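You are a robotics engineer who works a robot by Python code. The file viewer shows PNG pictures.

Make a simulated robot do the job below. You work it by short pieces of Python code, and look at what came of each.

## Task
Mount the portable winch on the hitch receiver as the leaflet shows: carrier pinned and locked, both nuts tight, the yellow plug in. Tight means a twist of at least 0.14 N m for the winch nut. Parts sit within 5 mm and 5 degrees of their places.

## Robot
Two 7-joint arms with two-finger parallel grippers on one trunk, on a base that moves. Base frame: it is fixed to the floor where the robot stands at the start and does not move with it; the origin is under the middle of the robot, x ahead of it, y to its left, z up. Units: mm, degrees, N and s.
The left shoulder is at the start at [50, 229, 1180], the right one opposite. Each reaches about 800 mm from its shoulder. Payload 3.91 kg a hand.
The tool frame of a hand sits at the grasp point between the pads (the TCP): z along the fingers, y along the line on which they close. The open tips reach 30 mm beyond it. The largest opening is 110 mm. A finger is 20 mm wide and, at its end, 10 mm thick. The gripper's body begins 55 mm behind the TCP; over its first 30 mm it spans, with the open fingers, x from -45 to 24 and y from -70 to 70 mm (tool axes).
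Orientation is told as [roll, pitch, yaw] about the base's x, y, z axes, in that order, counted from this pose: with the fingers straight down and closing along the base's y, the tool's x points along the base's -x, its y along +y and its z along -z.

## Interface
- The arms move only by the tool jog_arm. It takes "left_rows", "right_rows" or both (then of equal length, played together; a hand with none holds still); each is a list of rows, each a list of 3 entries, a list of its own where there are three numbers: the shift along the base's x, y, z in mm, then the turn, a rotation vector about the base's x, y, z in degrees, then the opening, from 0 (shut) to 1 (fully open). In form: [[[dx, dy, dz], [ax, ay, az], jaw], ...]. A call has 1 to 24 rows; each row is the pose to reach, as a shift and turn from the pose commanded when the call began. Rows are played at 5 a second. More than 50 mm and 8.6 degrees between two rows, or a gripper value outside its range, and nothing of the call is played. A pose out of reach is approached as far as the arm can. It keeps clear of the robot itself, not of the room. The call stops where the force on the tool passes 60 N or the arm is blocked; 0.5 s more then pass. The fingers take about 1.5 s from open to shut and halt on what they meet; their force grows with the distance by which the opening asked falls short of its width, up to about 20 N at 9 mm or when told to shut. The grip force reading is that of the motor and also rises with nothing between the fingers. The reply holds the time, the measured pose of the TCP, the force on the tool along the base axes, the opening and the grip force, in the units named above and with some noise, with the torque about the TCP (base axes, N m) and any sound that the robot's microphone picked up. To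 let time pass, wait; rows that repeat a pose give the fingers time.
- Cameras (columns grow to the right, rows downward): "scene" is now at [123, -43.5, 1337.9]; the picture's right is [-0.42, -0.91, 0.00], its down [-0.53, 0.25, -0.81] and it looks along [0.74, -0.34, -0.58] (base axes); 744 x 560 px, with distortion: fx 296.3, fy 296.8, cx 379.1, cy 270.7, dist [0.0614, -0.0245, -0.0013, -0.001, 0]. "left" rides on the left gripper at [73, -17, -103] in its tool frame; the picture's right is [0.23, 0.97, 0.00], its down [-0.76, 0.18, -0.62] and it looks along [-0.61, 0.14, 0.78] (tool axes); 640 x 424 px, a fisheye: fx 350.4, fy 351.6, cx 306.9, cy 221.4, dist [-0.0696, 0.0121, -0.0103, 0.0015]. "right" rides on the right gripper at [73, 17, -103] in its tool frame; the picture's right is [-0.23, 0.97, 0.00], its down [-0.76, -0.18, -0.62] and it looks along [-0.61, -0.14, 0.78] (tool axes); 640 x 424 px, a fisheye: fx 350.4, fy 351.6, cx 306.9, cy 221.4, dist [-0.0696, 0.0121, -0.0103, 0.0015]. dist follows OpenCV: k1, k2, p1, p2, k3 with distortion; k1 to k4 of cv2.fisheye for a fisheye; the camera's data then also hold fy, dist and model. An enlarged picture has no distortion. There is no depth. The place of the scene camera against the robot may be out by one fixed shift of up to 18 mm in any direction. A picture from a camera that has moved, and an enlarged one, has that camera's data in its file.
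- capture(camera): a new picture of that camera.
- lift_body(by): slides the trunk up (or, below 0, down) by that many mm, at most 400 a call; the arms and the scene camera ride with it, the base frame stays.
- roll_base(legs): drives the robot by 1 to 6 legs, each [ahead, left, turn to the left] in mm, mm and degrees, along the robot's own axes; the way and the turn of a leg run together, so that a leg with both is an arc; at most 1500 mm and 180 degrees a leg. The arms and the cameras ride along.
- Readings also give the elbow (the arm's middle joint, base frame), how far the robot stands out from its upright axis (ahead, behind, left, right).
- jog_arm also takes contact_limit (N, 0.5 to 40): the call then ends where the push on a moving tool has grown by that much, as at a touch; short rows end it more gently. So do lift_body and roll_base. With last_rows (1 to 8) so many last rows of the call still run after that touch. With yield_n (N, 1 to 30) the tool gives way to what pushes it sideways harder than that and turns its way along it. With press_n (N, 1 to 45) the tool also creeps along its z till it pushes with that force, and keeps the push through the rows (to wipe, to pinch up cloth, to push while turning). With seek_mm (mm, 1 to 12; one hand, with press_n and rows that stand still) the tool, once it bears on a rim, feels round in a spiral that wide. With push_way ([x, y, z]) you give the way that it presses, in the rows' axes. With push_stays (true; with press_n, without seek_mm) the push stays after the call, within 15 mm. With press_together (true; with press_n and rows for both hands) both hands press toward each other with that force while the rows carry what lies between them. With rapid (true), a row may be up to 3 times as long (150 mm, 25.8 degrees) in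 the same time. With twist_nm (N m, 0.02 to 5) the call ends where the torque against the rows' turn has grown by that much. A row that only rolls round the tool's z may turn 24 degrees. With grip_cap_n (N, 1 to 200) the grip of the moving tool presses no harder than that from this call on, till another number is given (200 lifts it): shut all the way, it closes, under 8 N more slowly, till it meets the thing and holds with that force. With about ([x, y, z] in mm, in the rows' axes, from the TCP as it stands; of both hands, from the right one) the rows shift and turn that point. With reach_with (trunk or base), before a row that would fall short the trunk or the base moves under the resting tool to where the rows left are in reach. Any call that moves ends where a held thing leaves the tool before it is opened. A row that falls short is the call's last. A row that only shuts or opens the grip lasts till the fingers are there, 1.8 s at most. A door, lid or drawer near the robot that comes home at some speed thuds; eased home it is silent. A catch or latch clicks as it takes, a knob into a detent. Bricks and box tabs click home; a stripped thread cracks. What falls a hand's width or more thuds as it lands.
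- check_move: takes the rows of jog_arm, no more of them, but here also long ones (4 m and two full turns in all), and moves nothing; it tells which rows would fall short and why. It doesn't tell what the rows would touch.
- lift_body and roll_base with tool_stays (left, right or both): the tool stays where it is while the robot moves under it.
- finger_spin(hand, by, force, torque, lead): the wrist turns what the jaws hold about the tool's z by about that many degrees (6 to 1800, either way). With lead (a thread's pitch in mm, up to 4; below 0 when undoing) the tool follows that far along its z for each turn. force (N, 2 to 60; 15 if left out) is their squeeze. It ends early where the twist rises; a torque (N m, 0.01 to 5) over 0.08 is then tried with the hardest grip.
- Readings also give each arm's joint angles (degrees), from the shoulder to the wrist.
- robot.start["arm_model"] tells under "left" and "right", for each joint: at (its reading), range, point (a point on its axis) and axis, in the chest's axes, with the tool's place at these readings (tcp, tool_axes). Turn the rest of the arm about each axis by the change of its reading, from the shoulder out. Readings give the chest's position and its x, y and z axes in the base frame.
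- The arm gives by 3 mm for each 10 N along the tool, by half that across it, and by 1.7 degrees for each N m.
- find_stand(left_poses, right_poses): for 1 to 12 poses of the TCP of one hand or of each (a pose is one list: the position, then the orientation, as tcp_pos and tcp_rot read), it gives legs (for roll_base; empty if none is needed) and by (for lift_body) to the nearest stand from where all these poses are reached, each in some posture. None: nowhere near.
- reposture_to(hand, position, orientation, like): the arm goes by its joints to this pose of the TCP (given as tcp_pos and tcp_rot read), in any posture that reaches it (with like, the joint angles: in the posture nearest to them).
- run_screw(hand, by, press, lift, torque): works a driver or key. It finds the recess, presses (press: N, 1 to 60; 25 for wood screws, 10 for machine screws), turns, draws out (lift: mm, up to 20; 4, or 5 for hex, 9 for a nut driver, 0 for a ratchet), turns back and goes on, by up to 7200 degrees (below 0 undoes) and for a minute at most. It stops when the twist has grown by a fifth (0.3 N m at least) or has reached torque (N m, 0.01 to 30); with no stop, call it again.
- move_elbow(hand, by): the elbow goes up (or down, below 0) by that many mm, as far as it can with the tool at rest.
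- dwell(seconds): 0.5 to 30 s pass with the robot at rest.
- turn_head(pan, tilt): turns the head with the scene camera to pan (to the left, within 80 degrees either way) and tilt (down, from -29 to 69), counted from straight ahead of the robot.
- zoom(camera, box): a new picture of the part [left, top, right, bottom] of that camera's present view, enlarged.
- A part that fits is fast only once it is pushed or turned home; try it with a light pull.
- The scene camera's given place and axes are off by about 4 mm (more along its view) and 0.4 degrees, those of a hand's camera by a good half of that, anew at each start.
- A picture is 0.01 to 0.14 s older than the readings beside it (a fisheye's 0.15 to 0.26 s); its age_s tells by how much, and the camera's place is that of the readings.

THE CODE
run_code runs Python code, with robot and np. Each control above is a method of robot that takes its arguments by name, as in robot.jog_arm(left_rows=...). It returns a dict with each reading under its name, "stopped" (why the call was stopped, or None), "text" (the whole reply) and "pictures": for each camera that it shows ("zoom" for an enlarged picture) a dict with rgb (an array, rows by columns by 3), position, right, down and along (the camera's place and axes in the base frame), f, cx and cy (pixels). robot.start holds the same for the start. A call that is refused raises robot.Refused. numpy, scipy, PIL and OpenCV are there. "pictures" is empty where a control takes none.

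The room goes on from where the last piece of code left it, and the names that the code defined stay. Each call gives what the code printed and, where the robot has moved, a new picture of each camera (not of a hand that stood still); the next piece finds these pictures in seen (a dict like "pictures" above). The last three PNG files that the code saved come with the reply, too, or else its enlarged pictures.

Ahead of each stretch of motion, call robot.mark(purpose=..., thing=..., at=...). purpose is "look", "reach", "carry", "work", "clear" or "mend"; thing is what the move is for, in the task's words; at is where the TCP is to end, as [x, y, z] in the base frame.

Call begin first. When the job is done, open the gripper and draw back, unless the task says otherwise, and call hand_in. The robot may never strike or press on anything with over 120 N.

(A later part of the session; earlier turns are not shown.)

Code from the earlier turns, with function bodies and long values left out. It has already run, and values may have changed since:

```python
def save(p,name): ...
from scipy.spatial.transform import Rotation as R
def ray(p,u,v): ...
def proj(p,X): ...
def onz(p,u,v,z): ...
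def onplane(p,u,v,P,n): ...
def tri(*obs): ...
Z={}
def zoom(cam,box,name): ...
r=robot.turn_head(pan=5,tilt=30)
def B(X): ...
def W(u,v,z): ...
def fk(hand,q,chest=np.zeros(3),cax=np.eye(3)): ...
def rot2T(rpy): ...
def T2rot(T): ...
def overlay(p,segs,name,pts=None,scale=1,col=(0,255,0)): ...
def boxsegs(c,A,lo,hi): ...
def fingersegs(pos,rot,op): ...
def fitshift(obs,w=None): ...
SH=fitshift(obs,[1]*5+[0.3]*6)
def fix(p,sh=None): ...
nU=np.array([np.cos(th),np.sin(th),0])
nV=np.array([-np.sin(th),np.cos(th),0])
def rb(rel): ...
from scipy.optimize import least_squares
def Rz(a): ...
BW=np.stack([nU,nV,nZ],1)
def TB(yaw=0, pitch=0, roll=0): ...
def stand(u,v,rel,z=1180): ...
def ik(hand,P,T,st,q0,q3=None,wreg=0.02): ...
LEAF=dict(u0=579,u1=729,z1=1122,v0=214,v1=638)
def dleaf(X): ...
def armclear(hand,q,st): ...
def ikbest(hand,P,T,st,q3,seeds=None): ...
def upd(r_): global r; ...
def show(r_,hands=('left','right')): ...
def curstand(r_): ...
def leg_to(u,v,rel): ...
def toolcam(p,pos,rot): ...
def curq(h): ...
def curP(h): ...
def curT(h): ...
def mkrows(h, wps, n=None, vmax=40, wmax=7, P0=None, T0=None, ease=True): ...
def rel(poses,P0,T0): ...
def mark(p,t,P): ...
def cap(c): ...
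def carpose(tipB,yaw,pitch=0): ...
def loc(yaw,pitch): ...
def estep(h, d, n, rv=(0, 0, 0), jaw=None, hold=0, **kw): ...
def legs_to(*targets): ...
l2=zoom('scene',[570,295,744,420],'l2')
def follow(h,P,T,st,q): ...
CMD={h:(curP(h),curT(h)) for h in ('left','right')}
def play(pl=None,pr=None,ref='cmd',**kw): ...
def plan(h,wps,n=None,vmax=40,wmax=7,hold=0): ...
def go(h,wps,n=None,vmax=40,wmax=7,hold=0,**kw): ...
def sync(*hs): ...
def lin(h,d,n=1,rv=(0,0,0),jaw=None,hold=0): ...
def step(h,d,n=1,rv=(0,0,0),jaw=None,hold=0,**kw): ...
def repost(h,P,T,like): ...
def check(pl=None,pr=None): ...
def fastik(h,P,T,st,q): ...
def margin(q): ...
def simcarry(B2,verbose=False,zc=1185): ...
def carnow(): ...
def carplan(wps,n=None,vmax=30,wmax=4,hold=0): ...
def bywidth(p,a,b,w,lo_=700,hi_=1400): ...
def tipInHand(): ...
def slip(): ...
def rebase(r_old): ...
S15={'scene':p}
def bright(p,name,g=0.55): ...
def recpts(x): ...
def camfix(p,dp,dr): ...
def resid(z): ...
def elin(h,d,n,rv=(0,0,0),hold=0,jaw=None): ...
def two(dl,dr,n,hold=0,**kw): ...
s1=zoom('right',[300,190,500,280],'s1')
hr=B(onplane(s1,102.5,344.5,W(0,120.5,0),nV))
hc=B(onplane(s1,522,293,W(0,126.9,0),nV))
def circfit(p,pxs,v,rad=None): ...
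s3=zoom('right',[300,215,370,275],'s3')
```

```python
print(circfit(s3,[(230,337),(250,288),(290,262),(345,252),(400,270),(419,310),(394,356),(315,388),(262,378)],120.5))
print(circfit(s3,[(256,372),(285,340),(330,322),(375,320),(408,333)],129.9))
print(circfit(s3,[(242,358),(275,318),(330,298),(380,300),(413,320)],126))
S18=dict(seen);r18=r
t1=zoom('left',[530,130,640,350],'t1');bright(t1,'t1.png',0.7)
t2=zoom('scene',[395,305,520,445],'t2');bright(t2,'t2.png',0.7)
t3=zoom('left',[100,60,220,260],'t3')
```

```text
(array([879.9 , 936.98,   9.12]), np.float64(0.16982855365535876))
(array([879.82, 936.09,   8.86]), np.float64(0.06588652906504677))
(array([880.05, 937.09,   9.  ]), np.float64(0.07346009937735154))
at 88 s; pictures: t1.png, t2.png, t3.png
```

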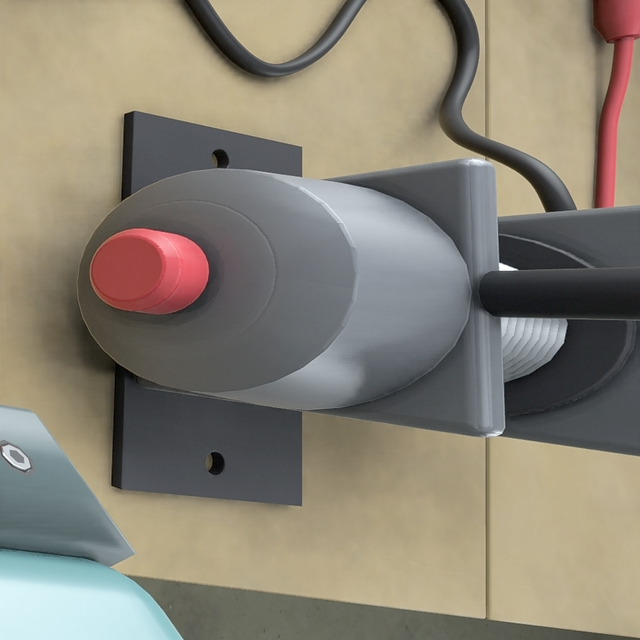

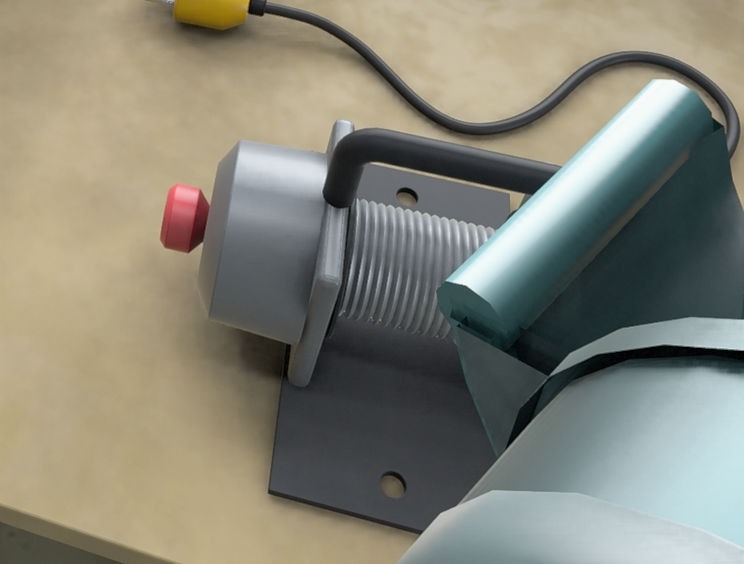

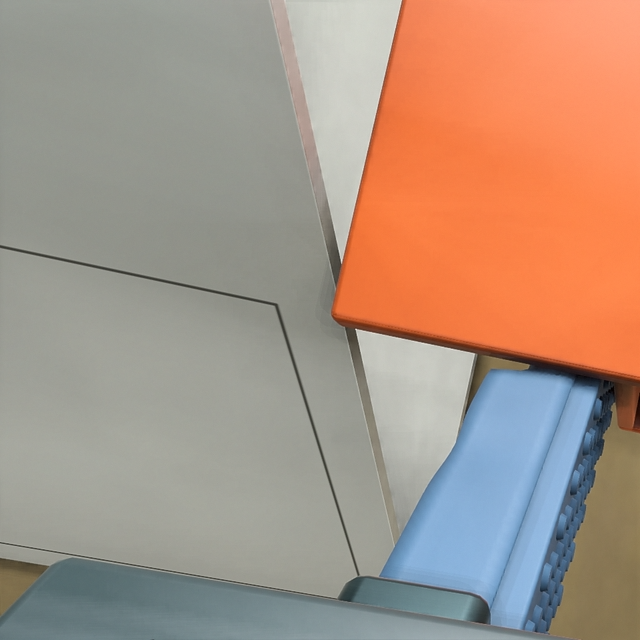

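```python
wn=['uc','vc','psi','bl','bw','bt','hs','az','kv','gv','gr','sv','su','sz']
w0=np.array([640,-165,0,90,54,4,74,60,120,85,40,46,40,104.])
def wpts(x):
    g=type('g',(),dict(zip(wn,x)));o=np.array([g.uc,g.vc,861.4]);Rr=Rz(g.psi);f=lambda a,b,c:BW@(o+Rr@np.array([a,b,c]))
    P=dict(FL=f(-g.bl,g.bw,g.bt),FR=f(-g.bl,-g.bw,g.bt),BL=f(g.bl,g.bw,g.bt),BR=f(g.bl,-g.bw,g.bt),FLb=f(-g.bl,g.bw,0),hF=f(-g.hs,0,g.bt),hB=f(g.hs,0,g.bt),knob=f(0,g.kv,g.az),
      sLF=f(-g.su,g.sv,g.sz),sLB=f(g.su,g.sv,g.sz),sRF=f(-g.su,-g.sv,g.sz),sRB=f(g.su,-g.sv,g.sz))
    return P,g,f
WO={'a2':dict(FR=(241,154),FL=(453,152),hF=(346,183),sRF=(248,350),sLF=(452,348),knob=(588,361)),
 't1':dict(BL=(134,111),BR=(302,147),FL=(121,487),FR=(302,505),FLb=(111,487),hB=(220,159),hF=(216,463),knob=(128,270),sLB=(479,163),sLF=(491,433)),
 't2':dict(FL=(269,491),hF=(393,484),hB=(407,196),BR=(510,193),sLB=(343,122),sLF=(328,279)),
 'c3':dict(FL=(197,449),FR=(451,506),hF=(315,446),sLB=(223,119),sRB=(423,154),sLF=(252,226),sRF=(475,271),knob=(68,209)),
 'q2':dict(FL=(250,604),FR=(346,623),hF=(299,596),knob=(243,447),sLF=(420,488),sLB=(414,359),sRF=(532,519),sRB=(523,399)),
 'q3':dict(BL=(386,405),BR=(561,363),hB=(459,408))}
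rim={'t1':[(355,275),(340,220),(230,169),(215,392),(300,365),(100,230),(100,345)]}
wg={n:i for i,n in enumerate(WO)}
def wres(z):
    x=z[:len(w0)];c=z[len(w0):].reshape(-1,6);P,g,f=wpts(x);e=[]
    for n,ob in WO.items():
        i=wg[n];sc=n in('t2','c3');p=camfix(Z[n],c[i,:3]+(SH if sc else 0),c[i,3:])
        e+=list(((proj(p,[P[k] for k in ob])-np.array(list(ob.values())))/2).ravel())
        e+=list(c[i,:3]/(7 if sc else 1.5))+list(c[i,3:]/(0.4 if sc else 0.25))
        for px in rim.get(n,[]):
            X=onplane(p,*px,f(0,g.gv,g.az),f(0,1,0)-f(0,0,0));e.append((np.linalg.norm(X-f(0,g.gv,g.az))-g.gr)/0.7)
    return np.array(e)
s=least_squares(wres,np.r_[w0,np.zeros(36)],loss='soft_l1');sd=np.sqrt(np.diag(np.linalg.inv(s.jac.T@s.jac)))
WIN=dict(zip(wn,s.x));print({k:(round(float(v),1),round(float(e),1)) for (k,v),e in zip(WIN.items(),sd)});print(s.x[len(w0):].reshape(-1,6),np.abs(s.fun).max())
a,b=bywidth(Z['t3'],(0,0),(0,1),0.2) if False else (0,0)
tc=S18['left'];print('rear edge',bywidth(tc,(150,146),(465,209),120),'stud',B(onz(tc,327,121,966.5)))
print('leaflet edge',[B(onplane(t3,*px,W(0,215,0),nV)) for px in ((271,0),(390,562),(286,0),(398,530))])
```

```text
{'uc': (648.5, 1.2), 'vc': (-160.3, 1.6), 'psi': (2.9, 0.2), 'bl': (90.3, 0.5), 'bw': (52.0, 0.4), 'bt': (4.6, 0.9), 'hs': (74.4, 0.5), 'az': (54.5, 1.3), 'kv': (117.7, 1.5), 'gv': (90.4, 1.8), 'gr': (40.6, 0.5), 'sv': (45.5, 0.4), 'su': (41.0, 0.4), 'sz': (97.7, 0.8)}
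[[ 0.28 -0.72 -0.82 -0.4   0.02 -0.01]
 [-0.38  0.16  0.59  0.11  0.15 -0.02]
 [-1.31  1.94  5.06 -0.13 -0.26 -0.17]
 [-4.62  1.17  5.85 -0.03 -0.26 -0.14]
 [ 0.55 -0.02 -0.02  0.12 -0.04  0.03]
 [-0.19  0.38 -0.27  0.1  -0.01 -0.01]] 2.965153222255367
rear edge (array([623.16, 209.98, 963.13]), array([624.61,  89.99, 963.13])) stud [642.83 150.78 966.5 ]
leaflet edge [array([649.1 , 215.  , 985.41]), array([594.09, 215.  , 895.39]), array([651.14, 215.  , 982.67]), array([600.6 , 215.  , 894.85])]
at 88 s; pictures: none, as the robot has not moved
```

```python
mark('clear','carrier',W(585,150,985))
step('left',(0,0,-1.5),jaw=0.6);show(r,('left',))
TLn=TB(180,-45)
P0=CMD['left'][0]
go('left',[(P0+W(-12,0,2),TLn,0.6),(P0+W(-36,0,22),TLn,0.6),(W(600,150,1020),TLn,0.6),(W(663,150,1014),TLn,0.6)],vmax=18);show(r,('left',))
s3=zoom('right',[300,215,370,275],'s3');bright(s3,'s3.png',0.5)
```

```text
stopped: None t 88.9
left B [613.67 151.38 951.5 ] rot [   0.4   44.3 -179.1] F [-2.9  1.2 -1.8] M [0.01 0.01 0.01] open 65.9 gf 0.0 q [  85.   -1. -116.   87. -139.   33.   66.] elb [ 247.  281. 1221.] [465, 204, 154]
base [ 226.14 -126.25 1256.1 ] 57.599999999999994 head [-39.9, 42.0]
stopped: None t 91.8
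left B [ 657.35  148.05 1015.  ] rot [   0.3   44.9 -179.7] F [ 0.12 -0.07 -0.6 ] M [-0.02  0.   -0.03] open 65.9 gf 0.1 q [  93.   -8. -114.   81. -123.   31.   57.] elb [ 271.  260. 1268.] [467, 200, 151]
base [ 226.14 -126.25 1260.2 ] 57.599999999999994 head [-39.9, 42.0]
at 92 s; pictures: scene, left, s3.png
```

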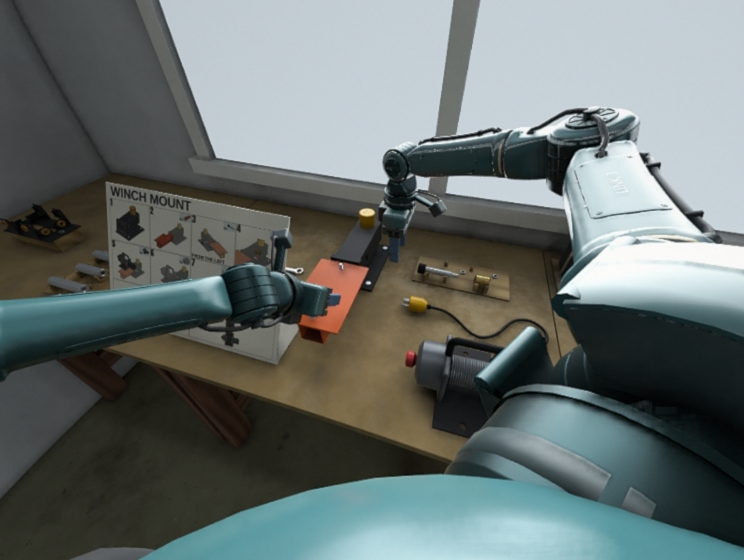

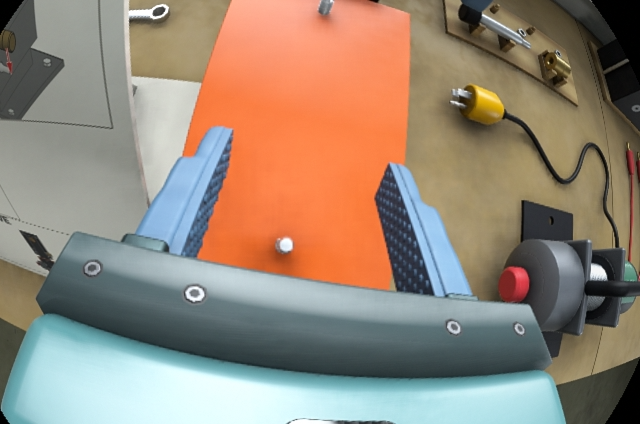

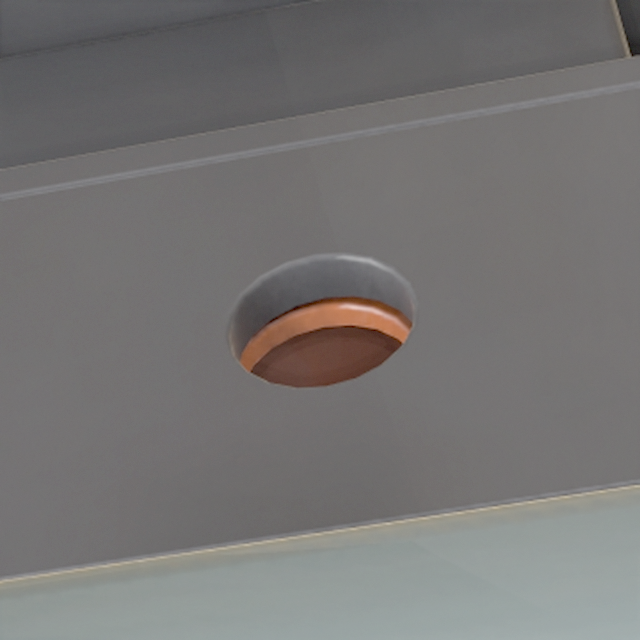

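```python
sync()
S19=dict(seen)
mark('work','leaflet',W(665,200,1015))
pl=plan('left',[(W(665,158,1015),None,None),(W(665,200,1015),None,None)],n=9)
play(pl=pl,contact_limit=8);show(r,('left',))
```

```text
stopped: None t 94.5
left B [ 666.47  199.97 1013.8 ] rot [   0.1   45.  -179.7] F [ 0.4  -1.14  0.4 ] M [ 0.02 -0.01  0.02] open 65.5 gf 0.1 q [  94.   -6. -117.   74. -109.   25.   42.] elb [ 265.  267. 1268.] [474, 183, 130]
base [ 226.14 -126.25 1257.5 ] 57.599999999999994 head [-39.9, 42.0]
at 95 s; pictures: scene, left
```

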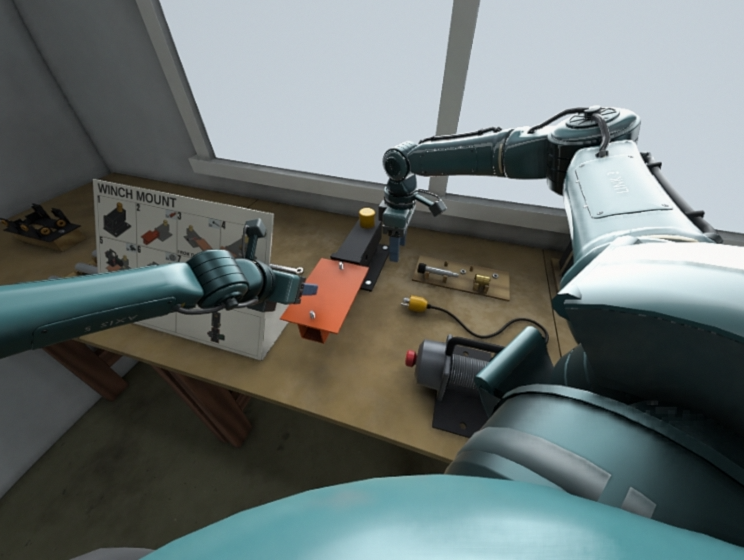

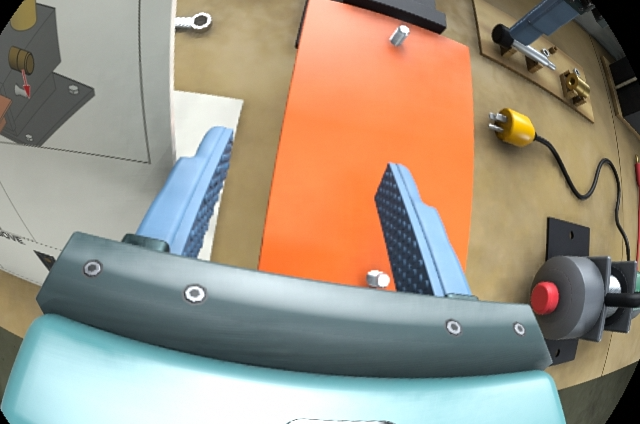

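```python
S20=dict(seen)
u1=zoom('scene',[80,165,300,375],'u1')
dS=SH+np.array([-6.68,0.85,3.93]);rS=np.array([-0.38,-0.44,0])
pa=camfix(S15['scene'],dS,rS);pb=camfix(u1,dS,rS)
print('before',B(onz(pa,290.5,216,1127)),B(onz(pa,106,181,1127)),B(onz(pa,277,364,861)))
```

```text
before [ 730.02  213.28 1127.  ] [ 725.62  640.96 1127.  ] [578.61 212.42 861.  ]
at 95 s; pictures: u1.png
```

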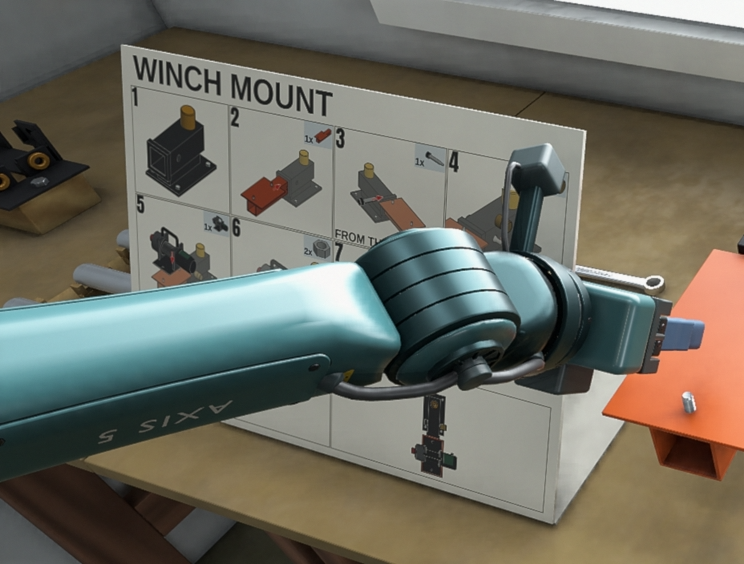

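```python
print('after',B(onz(pb,585,130,1127)),B(onz(pb,121,45,1127)),B(onz(pb,554,524,861)))
u2=zoom('scene',[408,248,520,310],'u2');u3=zoom('left',[465,0,610,160],'u3')
```

```text
after [ 726.71  245.72 1127.  ] [ 723.9   673.39 1127.  ] [576.26 246.79 861.  ]
at 95 s; pictures: u2.png, u3.png
```

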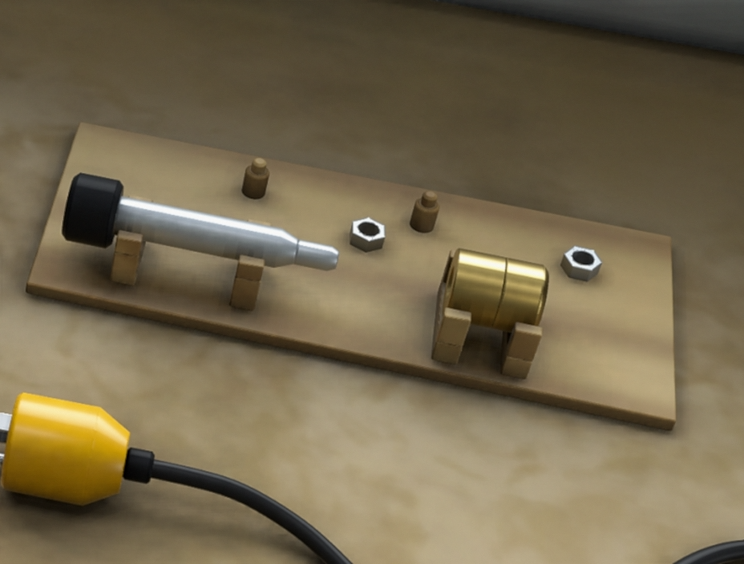

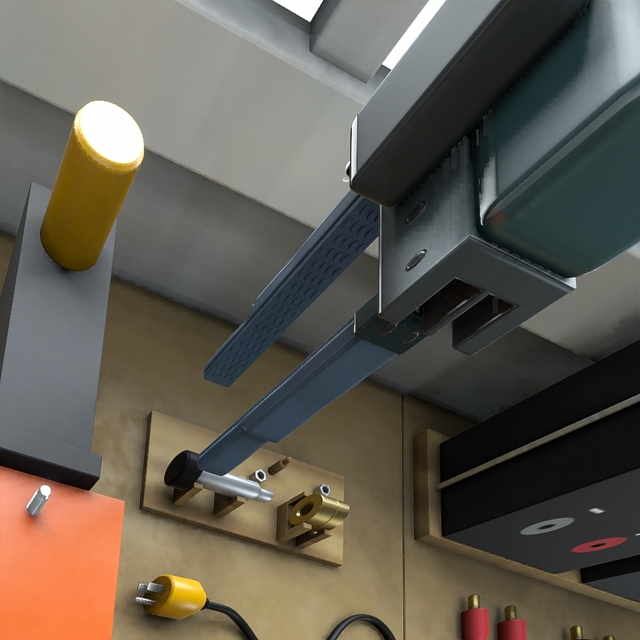

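```python
step('left',(0,7,0),n=2,contact_limit=8)
u2c=camfix(u2,dS,rS)
l2c=camfix(l2,SH+np.array([-3.5,5.51,4.78]),np.array([-0.36,-0.43,-0.14]));c2c=camfix(Z['c2'],SH+np.array([-12.34,2.15,3.22]),np.array([-0.28,-0.48,-0.15]))
for k,ob in dict(tip=[(u2c,338,259),(l2c,381,219)],headend=[(l2c,127,175),(u2c,68,207)],lockhole=[(l2c,484,241),(c2c,455,234),(u2c,449,279)],nut1=[(u2c,368,229),(l2c,343,170),(c2c,363,204)],nut2=[(u2c,582,258),(l2c,531,190),(c2c,561,227)],
   postA=[(u2c,457,314),(l2c,505,277),(c2c,469,255)],postB=[(u2c,528,330),(l2c,573,287),(c2c,535,267)]).items():
    X,e=tri(*ob);print(k,B(X),e)
LEAF.update(u0=576,u1=727,v0=253,v1=680)
P0=CMD['left'][0]
pl=plan('left',[(P0+W(-15,-14,12),None,0.6),(W(600,215,1110),TB(205,-25),0.55),(W(550,280,1175),TB(270+57,0),0.5)],vmax=30,wmax=8)
pr=plan('right',[(W(920,-90,1010),TB(90),0.5),(W(935,-163,985),TB(90),0.5)],n=12)
print(len(pl),check(pl[:24],(pr+[pr[-1]]*24)[:min(24,len(pl))]))
qL=curq('left');st=curstand(r)
for a,b,_ in pl[1::2]:
    qL,e=fastik('left',a,b,st,qL);print(B(a).round(),qL.round(),armclear('left',qL,st)[0],dleaf(a+b@[73,-17,-103]).round())
```

```text
tip [ 937.12 -116.5   890.38] [0.08 0.08]
headend [934.28  -8.57 890.  ] [0.47 0.47]
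lockhole [ 938.31 -159.64  888.73] [0.5  1.2  1.65]
nut1 [ 983.17 -127.63  869.53] [0.6  0.43 0.46]
nut2 [ 993.99 -214.07  868.95] [1.03 0.37 1.37]
postA [ 922.05 -163.86  886.98] [0.92 1.32 0.66]
postB [ 923.38 -190.82  886.34] [0.41 0.23 0.53]
25 every row is in reach
[ 645.  192. 1033.] [  98.   -3. -116.   81. -112.   29.   49.] [493, 216, 166] [111.]
[ 620.  200. 1074.] [ 105.   -2. -113.   85.  -99.   42.   53.] [520, 248, 200] [136.]
[ 601.  214. 1108.] [ 110.   -3. -110.   81.  -87.   55.   53.] [533, 263, 216] [156.]
[ 592.  223. 1121.] [ 112.   -4. -110.   80.  -84.   60.   63.] [538, 270, 224] [173.]
[ 584.  232. 1133.] [ 114.   -4. -110.   78.  -81.   64.   74.] [544, 277, 231] [192.]
[ 576.  241. 1144.] [ 115.   -4. -110.   76.  -77.   68.   84.] [547, 282, 237] [210.]
[ 569.  249. 1153.] [ 116.   -4. -110.   73.  -74.   71.   94.] [549, 286, 241] [228.]
[ 563.  257. 1161.] [ 116.   -4. -111.   70.  -70.   75.  103.] [549, 290, 245] [244.]
[ 558.  264. 1167.] [ 116.   -5. -111.   66.  -66.   78.  113.] [547, 292, 249] [259.]
[ 555.  270. 1171.] [ 116.   -5. -112.   62.  -63.   81.  122.] [545, 294, 252] [272.]
[ 552.  275. 1174.] [ 116.   -6. -112.   59.  -59.   83.  132.] [542, 296, 254] [282.]
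[ 550.  279. 1175.] [ 115.   -6. -113.   56.  -56.   85.  141.] [539, 297, 255] [289.]
at 95 s; pictures: scene, left
```

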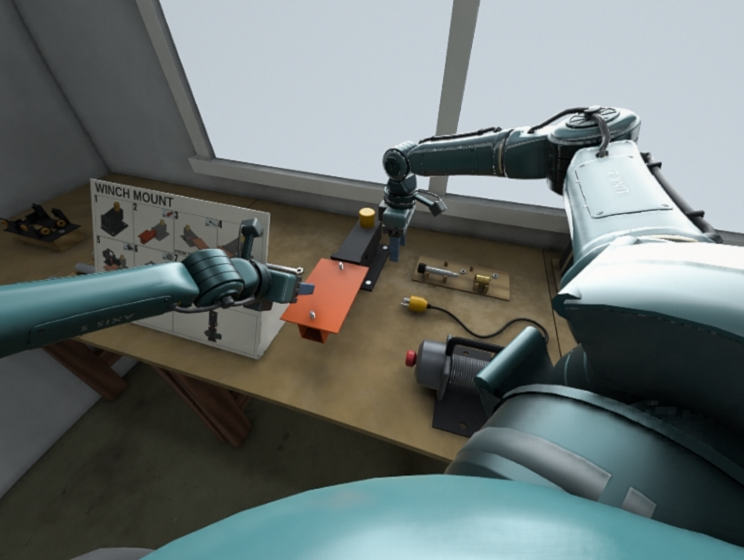

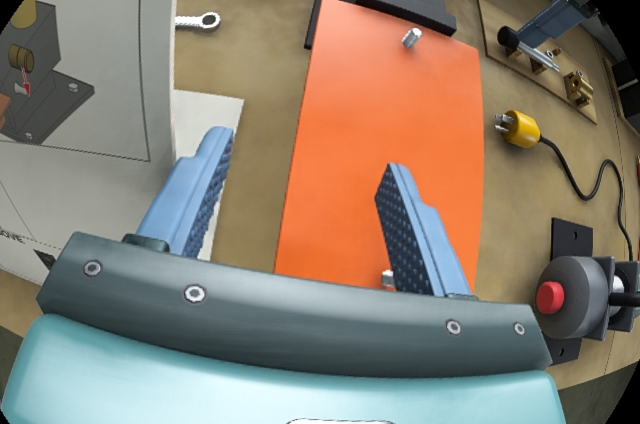

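```python
pl=plan('left',[(P0+W(-15,-14,12),None,0.6),(W(600,215,1110),TB(205,-25),0.55),(W(550,280,1175),TB(270+57,0),0.5)],n=22,vmax=40,wmax=7)
pr=plan('right',[(W(920,-90,1010),TB(90),0.5),(W(938,-178,985),TB(90),0.5)],n=12)
mark('reach','pin',W(934,-17,910))
play(pl,pr);show(r)
lg=legs_to((285,-50,15),(366,25,0));print(lg)
ro=r;upd(robot.roll_base(legs=lg,tool_stays='right'));sync();show(r)
upd(robot.turn_head(pan=-5,tilt=48))
```

```text
stopped: None t 100.1
left B [ 550.65  278.13 1172.2 ] rot [ -0.3   0.1 -32.7] F [ 0.91  1.27 -0.2 ] M [ 0.   -0.04  0.03] open 55.6 gf 0.1 q [ 114.   -6. -112.   55.  -57.   86.  145.] elb [ 254.  247. 1376.] [537, 295, 253]
right B [ 938.58 -178.37  984.2 ] rot [ 0.2 -0.1 90.3] F [-1.15  0.84 -0.1 ] M [0.   0.   0.01] open 55.6 gf 0.1 q [ 101.   91. -117.   77.   94.  -75.  -47.] elb [ 716. -368. 1253.] [557, 482, 480]
base [ 226.14 -126.25 1258.6 ] 57.599999999999994 head [-39.9, 42.0]
[[94.74528765209277, 27.226366380187613, -42.599999999999994], [90.3543099941329, 63.96826641604629, -15.000000000000005]]
stopped: None t 109.2
left B [ 883.65  -36.36 1172.6 ] rot [ -0.1   0.1 -90.7] F [0.1  0.03 0.1 ] M [0.01 0.01 0.02] open 55.6 gf 0.1 q [ 114.   -6. -112.   55.  -57.   85.  144.] elb [ 698.  200. 1378.] [246, 258, 377]
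right B [ 937.98 -176.46  985.4 ] rot [-0.2  0.1 89.8] F [ 0.29  0.49 -0.2 ] M [0.01 0.01 0.02] open 55.6 gf 0.1 q [  94.   26. -114.   67.  102.  -70.  -53.] elb [ 701. -332. 1270.] [566, 481, 479]
base [ 365.19   20.34 1261.  ] 0.0 head [-39.9, 42.0]
at 111 s; pictures: scene, right, left
```

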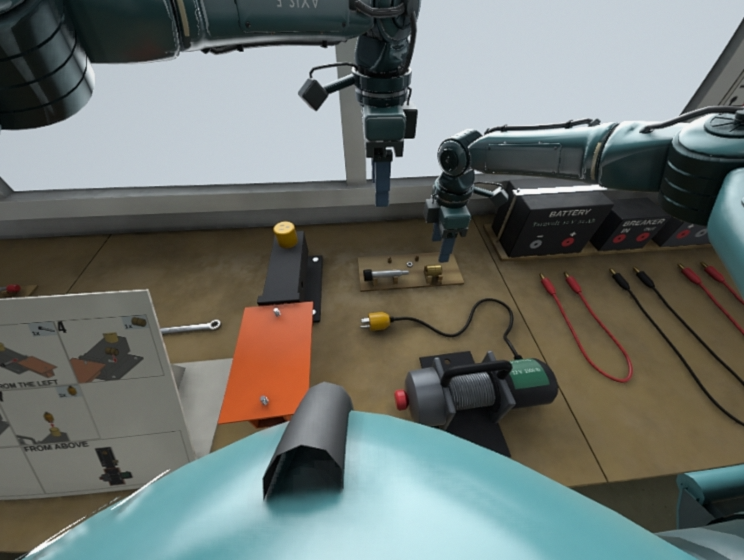

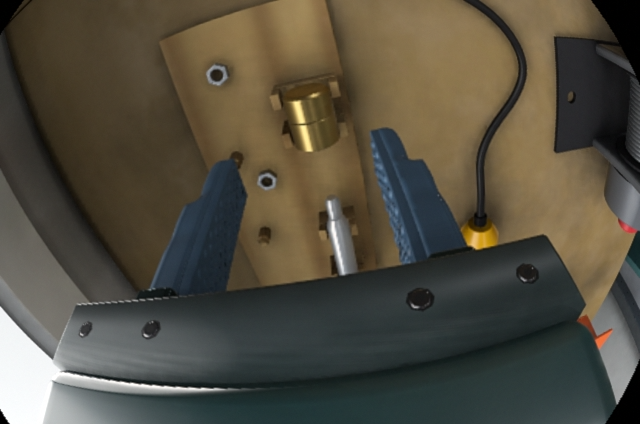

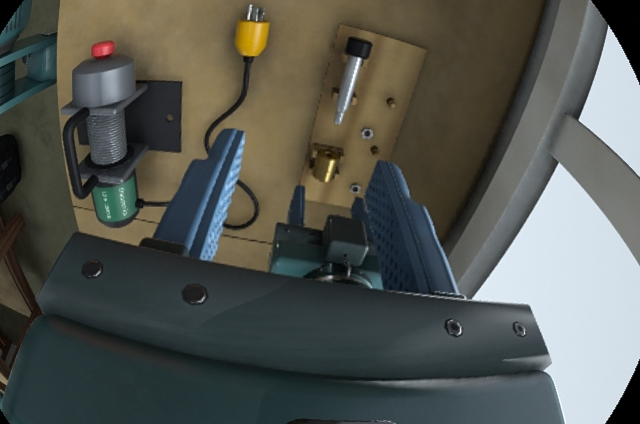

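```python
S21=dict(seen);r21=r
v1=zoom('right',[195,50,375,230],'v1');v2=zoom('left',[295,20,435,200],'v2');v3=zoom('scene',[355,240,470,300],'v3')
```

```text
at 111 s; pictures: v1.png, v2.png, v3.png
```

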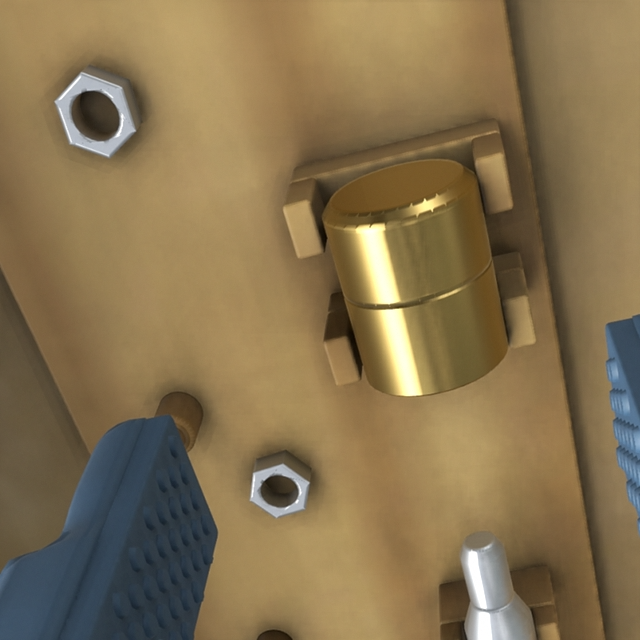

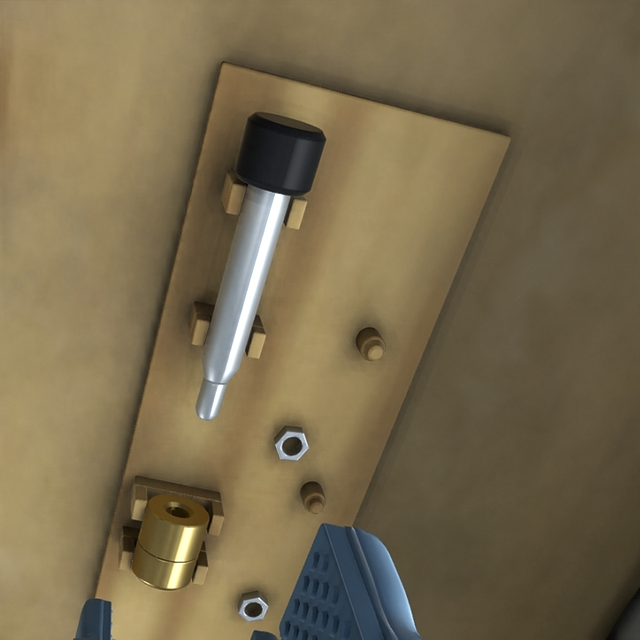

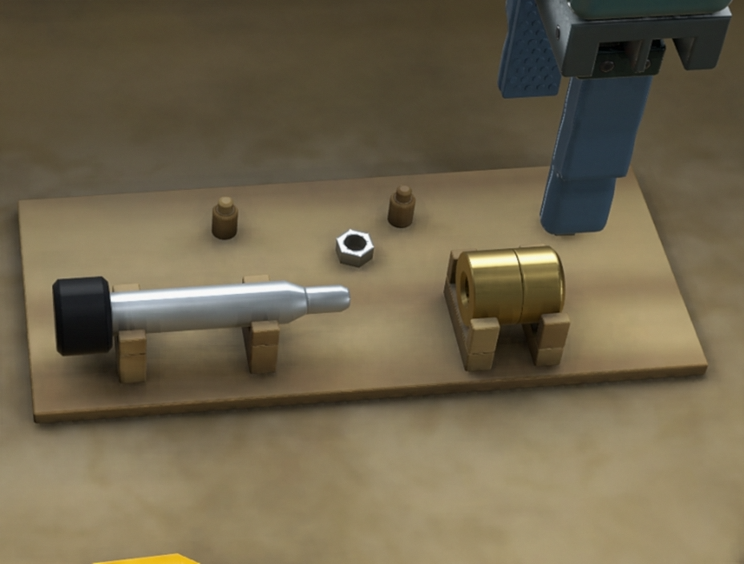

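```python
for k,a,b in [('nut1',(280,490),(292,445)),('nut2',(95,116),(253,607)),('tip',(480,541),(206,418))]:
    X,e=tri((v1,*a),(v2,*b));print(k,B(X),e)
n1_=tri((v1,280,490),(v2,292,445))[0];tp=tri((v1,480,541),(v2,206,418))[0]
v3c=camfix(v3,SH+np.array([-6,3,4]),np.array([-0.36,-0.44,0]))
for it in range(2):
    o,d=ray(v3c,355,243);e=n1_-o;e1_=e-d*(e@d);o,d=ray(v3c,350,297);e=tp-o;e2__=e-d*(e@d);print(e1_,e2__)
    v3c=camfix(v3c,(e1_+e2__)/2,np.zeros(3))
for k,ob in dict(postNR=[(v1,500,184),(v3c,556,318)],postNL=[(v1,521,320),(v3c,484,323)],hole=[(v2,177,510),(v3c,464,291)],headend=[(v2,287,124),(v3c,55,318)],endface=[(v1,397,188),(v3c,563,281)]).items():
    X,e=tri(*ob);print(k,B(X),e)
for z in (886,888):
    print(z,'posts',[B(onz(v1,*px,z)).round(1) for px in ((284,207),(310,201),(322,251),(298,258),(475,162),(502,157),(513,207),(489,213),(325,343),(361,380),(506,297),(537,343))])
z=890
print('lock sil',[B(onz(v1,*px,z)).round(1) for px in ((322,213),(364,372),(474,175),(508,340))])
print('pin sil',[B(onz(v2,*px,z)).round(1) for px in ((248,118),(326,137),(235,177),(311,194),(248,186),(291,196),(203,355),(240,366),(203,381),(225,385),(195,414),(216,417))])
```

```text
nut1 [ 982.66 -121.33  868.29] [0.92 0.92]
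nut2 [ 993.3  -209.13  863.44] [0.64 0.64]
tip [ 937.78 -109.9   888.95] [1.7 1.7]
[ 0.16  5.23 -2.31] [ 1.16  5.47 -1.48]
[-0.52 -0.11 -0.39] [0.53 0.1  0.38]
postNR [ 919.04 -184.4   888.41] [1.87 1.87]
postNL [ 919.55 -157.81  887.72] [1.72 1.72]
hole [ 938.87 -153.64  886.32] [0.55 0.55]
headend [938.25  -2.22 886.91] [0.39 0.39]
endface [ 936.38 -189.65  890.09] [0.5 0.5]
886 posts [array([ 957.6, -190.3,  886. ]), array([ 952.6, -190.3,  886. ]), array([ 953. , -180.8,  886. ]), array([ 957.8, -180.6,  886. ]), array([ 921.6, -190.1,  886. ]), array([ 916.7, -189.8,  886. ]), array([ 916.3, -180.6,  886. ]), array([ 920.8, -180.5,  886. ]), array([ 957.6, -162.7,  886. ]), array([ 952.6, -153.2,  886. ]), array([ 920.5, -163.8,  886. ]), array([ 916.1, -153. ,  886. ])]
888 posts [array([ 957.2, -190.9,  888. ]), array([ 952.3, -190.9,  888. ]), array([ 952.7, -181.5,  888. ]), array([ 957.5, -181.2,  888. ]), array([ 921.6, -190.6,  888. ]), array([ 916.8, -190.4,  888. ]), array([ 916.3, -181.3,  888. ]), array([ 920.8, -181.2,  888. ]), array([ 957.2, -163.6,  888. ]), array([ 952.3, -154.2,  888. ]), array([ 920.5, -164.7,  888. ]), array([ 916.2, -153.9,  888. ])]
lock sil [array([ 950.4, -188.9,  890. ]), array([ 950.9, -156.7,  890. ]), array([ 922.2, -189.1,  890. ]), array([ 921.7, -156.8,  890. ])]
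pin sil [array([924.2,  -3.5, 890. ]), array([952.2,  -3.1, 890. ]), array([925.1, -21.8, 890. ]), array([953.2, -21.1, 890. ]), array([930.4, -23.6, 890. ]), array([946.4, -23.3, 890. ]), array([931.1, -84.9, 890. ]), array([946.6, -85.9, 890. ]), array([933.9, -94.9, 890. ]), array([943. , -94.5, 890. ]), array([ 934.5, -108.8,  890. ]), array([ 943.2, -108.1,  890. ])]
at 111 s; pictures: none, as the robot has not moved
```

```python
sc=camfix(S21['scene'],SH+np.array([-6,3,4]),np.array([-0.36,-0.44,0]))
print('battery',B(onz(sc,501,259,861)),B(onz(sc,507,254,868)),B(onplane(sc,519,199,onz(sc,507,254,868),nU)))
st=curstand(r)
TP=BW@R.from_euler('y',-12,degrees=True).as_matrix()@BW.T@TB(-90)   # wrist leans toward the robot
print((BW.T@TP).round(2).T)
pinhead=W(938.3,-10.5,888.5);PgP=pinhead-TP[:,2]*20
TK=TB(90,30);print((BW.T@TK).round(2).T)
PgK=W(936.9,-181.5,913.3)
pl=plan('left',[(PgP-TP[:,2]*110,TP,0.45),(PgP-TP[:,2]*45,TP,0.44)],vmax=30)
pr=plan('right',[(PgK+[0,0,32],TK,0.36)],n=len(pl))
print(check(pl,pr))
qL=curq('left')
for P_,T_ in [(PgP,TP),(W(900,60,1030),TB(-90)),(W(880,200,1030),TB(-90)),(W(880,290,1030),TB(-90)),(W(880,290,957),TB(-90)),(W(880,195,957),TB(-90))]:
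    qL,e=fastik('left',P_,T_,st,qL);print(B(P_).round(),qL.round(),round(e,1),armclear('left',qL,st))
qR=curq('right')
for P_,T_ in [(PgK,TK),(W(880,60,962),TK),(W(880,92,962),TK)]:
    qR,e=fastik('right',P_,T_,st,qR);print(B(P_).round(),qR.round(),round(e,1),armclear('right',qR,st))
```

```text
battery [ 988.94 -367.79  861.  ] [ 998.76 -385.17  868.  ] [ 998.76 -355.39 1036.83]
[[-0.    1.   -0.  ]
 [ 0.98  0.    0.21]
 [ 0.21  0.   -0.98]]
[[-0.   -0.87 -0.5 ]
 [-1.    0.    0.  ]
 [ 0.    0.5  -0.87]]
every row is in reach
[934. -10. 908.] [  88.   -8. -129.   50.  -76.   53.  149.] 0.2 ([129, 129, 314], array([ 719.,  187., 1238.]))
[ 900.   60. 1030.] [ 104.    8. -123.   71.  -65.   67.  143.] 0.2 ([197, 179, 262], array([ 718.,  275., 1327.]))
[ 880.  200. 1030.] [ 110.   30. -128.   87.  -69.   64.  137.] 0.0 ([221, 160, 166], array([ 681.,  388., 1344.]))
[ 880.  290. 1030.] [ 112.   41. -131.   88.  -71.   65.  127.] 0.2 ([226, 153, 157], array([ 648.,  440., 1339.]))
[880. 290. 957.] [ 103.   39. -133.   84.  -74.   57.  127.] 0.1 ([188, 106, 153], array([ 665.,  430., 1304.]))
[880. 195. 957.] [ 102.   27. -130.   84.  -73.   57.  139.] 0.3 ([181, 115, 163], array([ 697.,  374., 1305.]))
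[ 937. -181.  913.] [  75.   34. -100.   56.  122.  -60.  -82.] 0.2 ([570, 570, 553], array([ 672., -366., 1189.]))
[880.  60. 962.] [  84.   14. -107.   73.  111.  -46.  -42.] 0.2 ([524, 326, 306], array([ 717., -268., 1225.]))
[880.  92. 962.] [  84.    9. -107.   68.  111.  -46.  -41.] 0.0 ([501, 298, 279], array([ 721., -239., 1223.]))
at 111 s; pictures: scene
```

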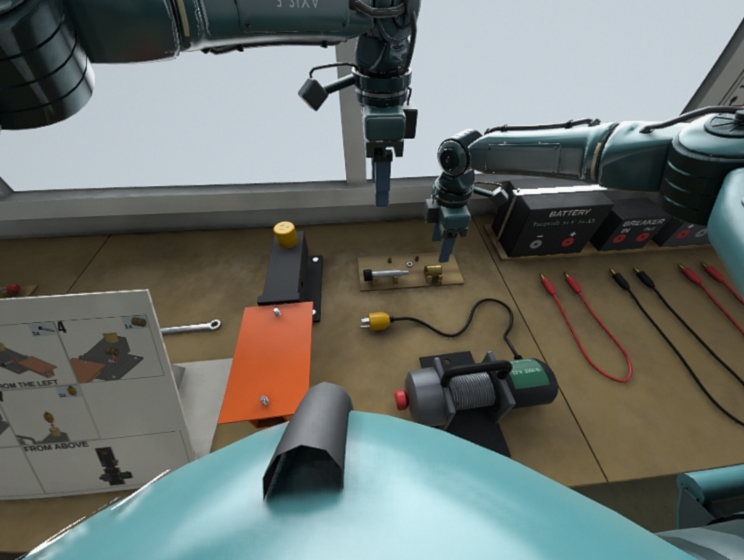

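```python
mark('reach','pin',PgP)
play(pl,pr);show(r)
w1=zoom('left',[200,60,430,290],'w1');w2=zoom('right',[190,60,430,290],'w2')
```

```text
stopped: None t 113.2
left B [925.19 -10.26 952.5 ] rot [ 11.9   0.1 -89.9] F [ 0.44 -0.09 -0.4 ] M [ 0.   -0.01 -0.03] open 48.7 gf 0.1 q [  95.   -6. -127.   59.  -76.   56.  153.] elb [ 722.  202. 1274.] [156, 153, 309]
right B [ 938.74 -181.73  944.6 ] rot [ -0.3 -30.1  89.9] F [-0.08  0.29 -0.7 ] M [ 0.01  0.01 -0.01] open 39.7 gf 0.1 q [ 78.  36. -98.  60. 120. -62. -78.] elb [ 671. -377. 1204.] [572, 571, 550]
base [ 365.17   20.43 1261.  ] 0.0 head [-5.1, 47.9]
at 113 s; pictures: scene, right, left, w1.png, w2.png
```

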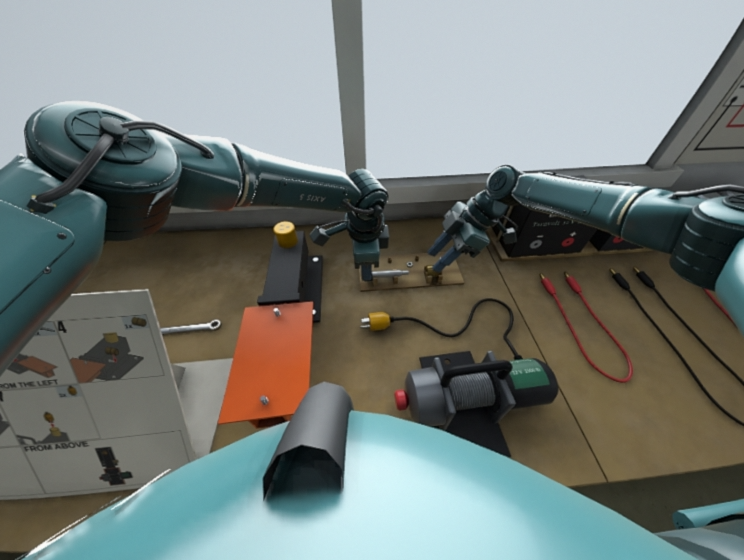

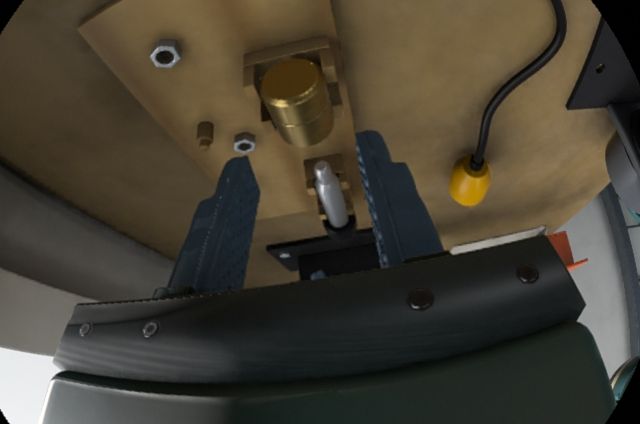

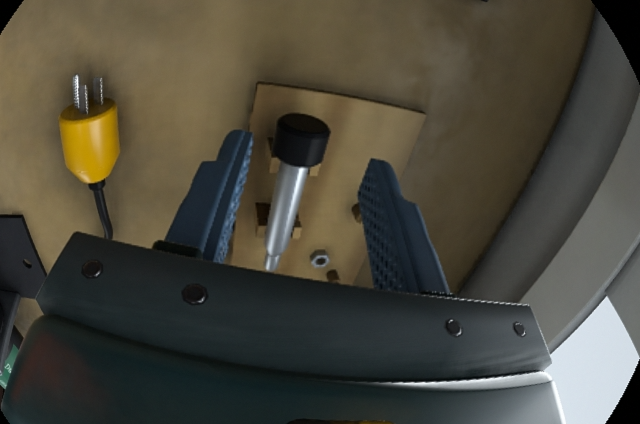

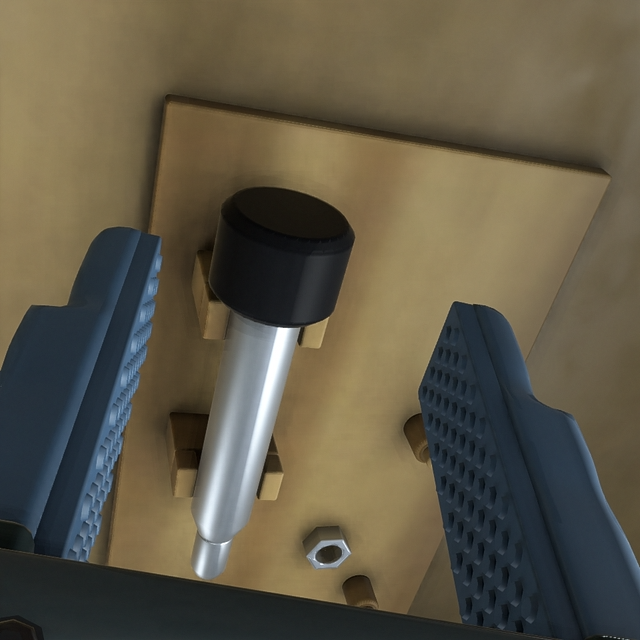

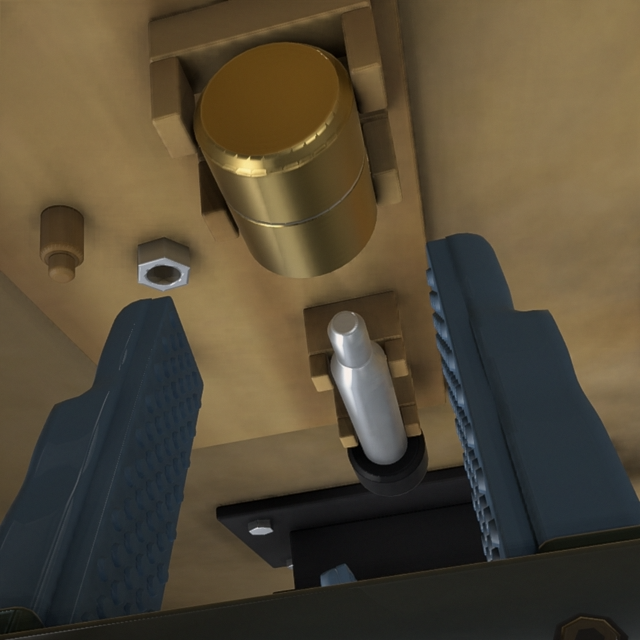

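```python
for k,a,b in [('endface',(268,98),(397,188)),('pintip',(343,323),(480,541)),('nut1',(163,274),(280,490)),('postNR corner',(387,107),(513,207)),('postNR c2',(352,68),(475,162)),('postFR c',(152,121),(284,207)),('postNL',(401,203),(537,343))]:
    X,e=tri((w2,*a),(v1,*b));print(k,B(X),e)
for k,a,b in [('headend',(289,214),(287,124)),('nut1',(328,552),(292,445))]:
    X,e=tri((w1,*a),(v2,*b));print(k,B(X),e)
print([B(onz(w1,*px,888.5)).round(1) for px in ((222,207),(355,240),(209,280),(336,305),(226,340),(293,350),(193,505),(251,520))])
print(tri((w1,328,552),(w2,163,274))[0]@BW)
```

```text
endface [ 937.1  -189.31  887.28] [0.81 0.81]
pintip [ 937.14 -108.9   886.95] [0.9 0.9]
nut1 [ 982.15 -121.9   868.83] [0.6 0.6]
postNR corner [ 917.11 -181.15  887.67] [0.79 0.79]
postNR c2 [ 922.15 -190.08  886.03] [0.54 0.54]
postFR c [ 957.97 -190.97  887.7 ] [0.7 0.7]
postNL [ 917.13 -153.82  887.78] [0.96 0.96]
headend [935.43  -2.43 894.29] [1.66 1.66]
nut1 [ 980.07 -119.35  874.92] [1.75 1.75]
[array([921.5,  -5.9, 888.5]), array([951.4,  -9.1, 888.5]), array([921.7, -22.5, 888.5]), array([951.5, -25.2, 888.5]), array([928.1, -37. , 888.5]), array([944.3, -38.1, 888.5]), array([928.7, -88.6, 888.5]), array([945.5, -93.5, 888.5])]
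[ 981.3  -124.59  870.51]
at 113 s; pictures: none, as the robot has not moved
```

```python
pinhead=W(936.8,-11,888);PgP=pinhead-TP[:,2]*20
PgK=W(936.2,-181.5,912.8)
pl=plan('left',[(PgP,TP,0.42)],n=6);pr=plan('right',[(PgK,TK,0.35)],n=6)
play(pl,pr,contact_limit=6);show(r)
if not r['stopped']:
    play(lin('left',(0,0,0),jaw=0.0,hold=5),lin('right',(0,0,0),jaw=0.0,hold=5));show(r)
```

```text
stopped: None t 115.8
left B [933.9  -10.77 908.2 ] rot [ 11.8   0.1 -89.9] F [-0.49  0.7   0.1 ] M [ 0.01 -0.01  0.03] open 47.2 gf 0.1 q [  87.   -8. -127.   50.  -78.   54.  149.] elb [ 717.  191. 1235.] [124, 124, 314]
right B [ 938.21 -183.63  914.5 ] rot [ -0.5 -30.1  89.9] F [ 3.52 -0.01  2.2 ] M [ 0.04 -0.06 -0.06] open 39.8 gf 3.2 q [ 75.  34. -98.  56. 121. -60. -81.] elb [ 667. -366. 1185.] [570, 571, 553]
base [ 365.26   20.46 1260.2 ] 0.0 head [-5.1, 47.9]
stopped: None t 117.8
left B [933.93 -10.86 908.3 ] rot [ 11.8   0.1 -89.9] F [-0.    0.41 -0.7 ] M [0.01 0.03 0.  ] open 26.8 gf 20.5 q [  87.   -8. -127.   50.  -78.   54.  149.] elb [ 717.  191. 1235.] [125, 124, 315]
right B [ 938.3  -183.61  914.4 ] rot [ -0.6 -30.2  90. ] F [ 3.75 -1.29  2.7 ] M [ 0.03 -0.1  -0.03] open 39.8 gf 19.4 q [ 75.  34. -98.  56. 121. -60. -81.] elb [ 670. -369. 1187.] [570, 571, 554]
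base [ 365.17   20.43 1260.2 ] 0.0 head [-5.1, 47.9]
at 118 s; pictures: scene, right, left
```

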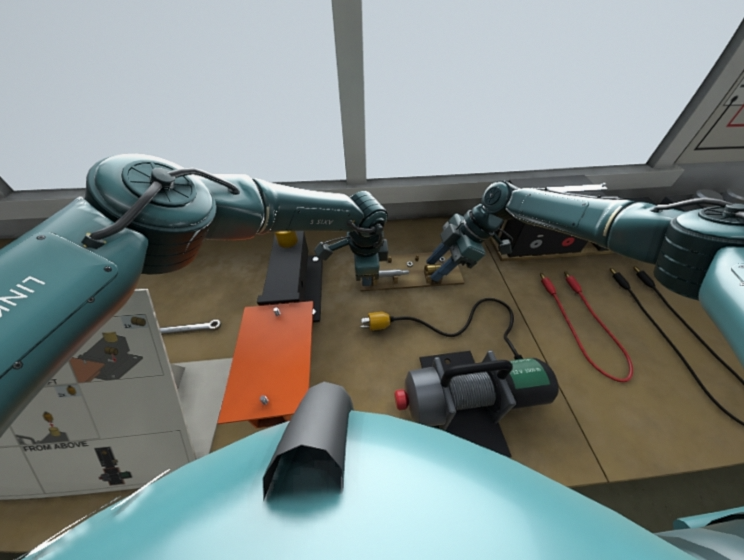

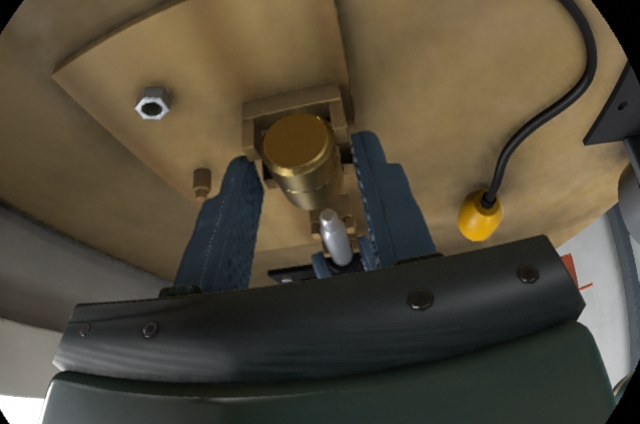

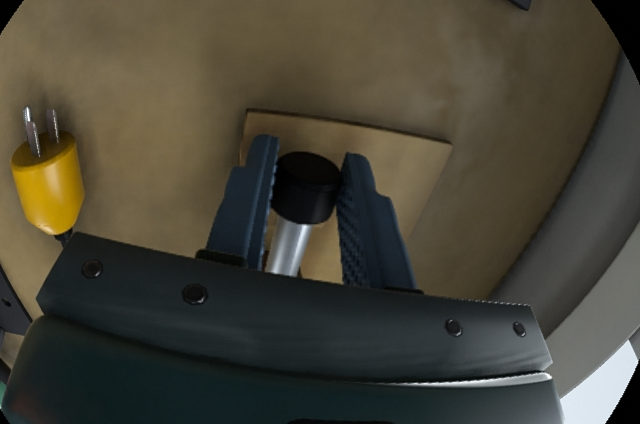

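```python
x1=zoom('scene',[405,245,465,295],'x1');x2=zoom('right',[215,80,405,240],'x2')
overlay(x2,fingersegs(curP('right'),r['right_tcp_rot'],r['right_opening'])+sum([boxsegs(W(uu,vv,0),BW,(-2.5,-4.7,880),(2.5,4.7,887.5)) for uu in (919.5,955.3) for vv in (-185.7,-158.6)],[]),'x2o.png')
```

```text
at 118 s; pictures: x1.png, x2.png, x2o.png
```

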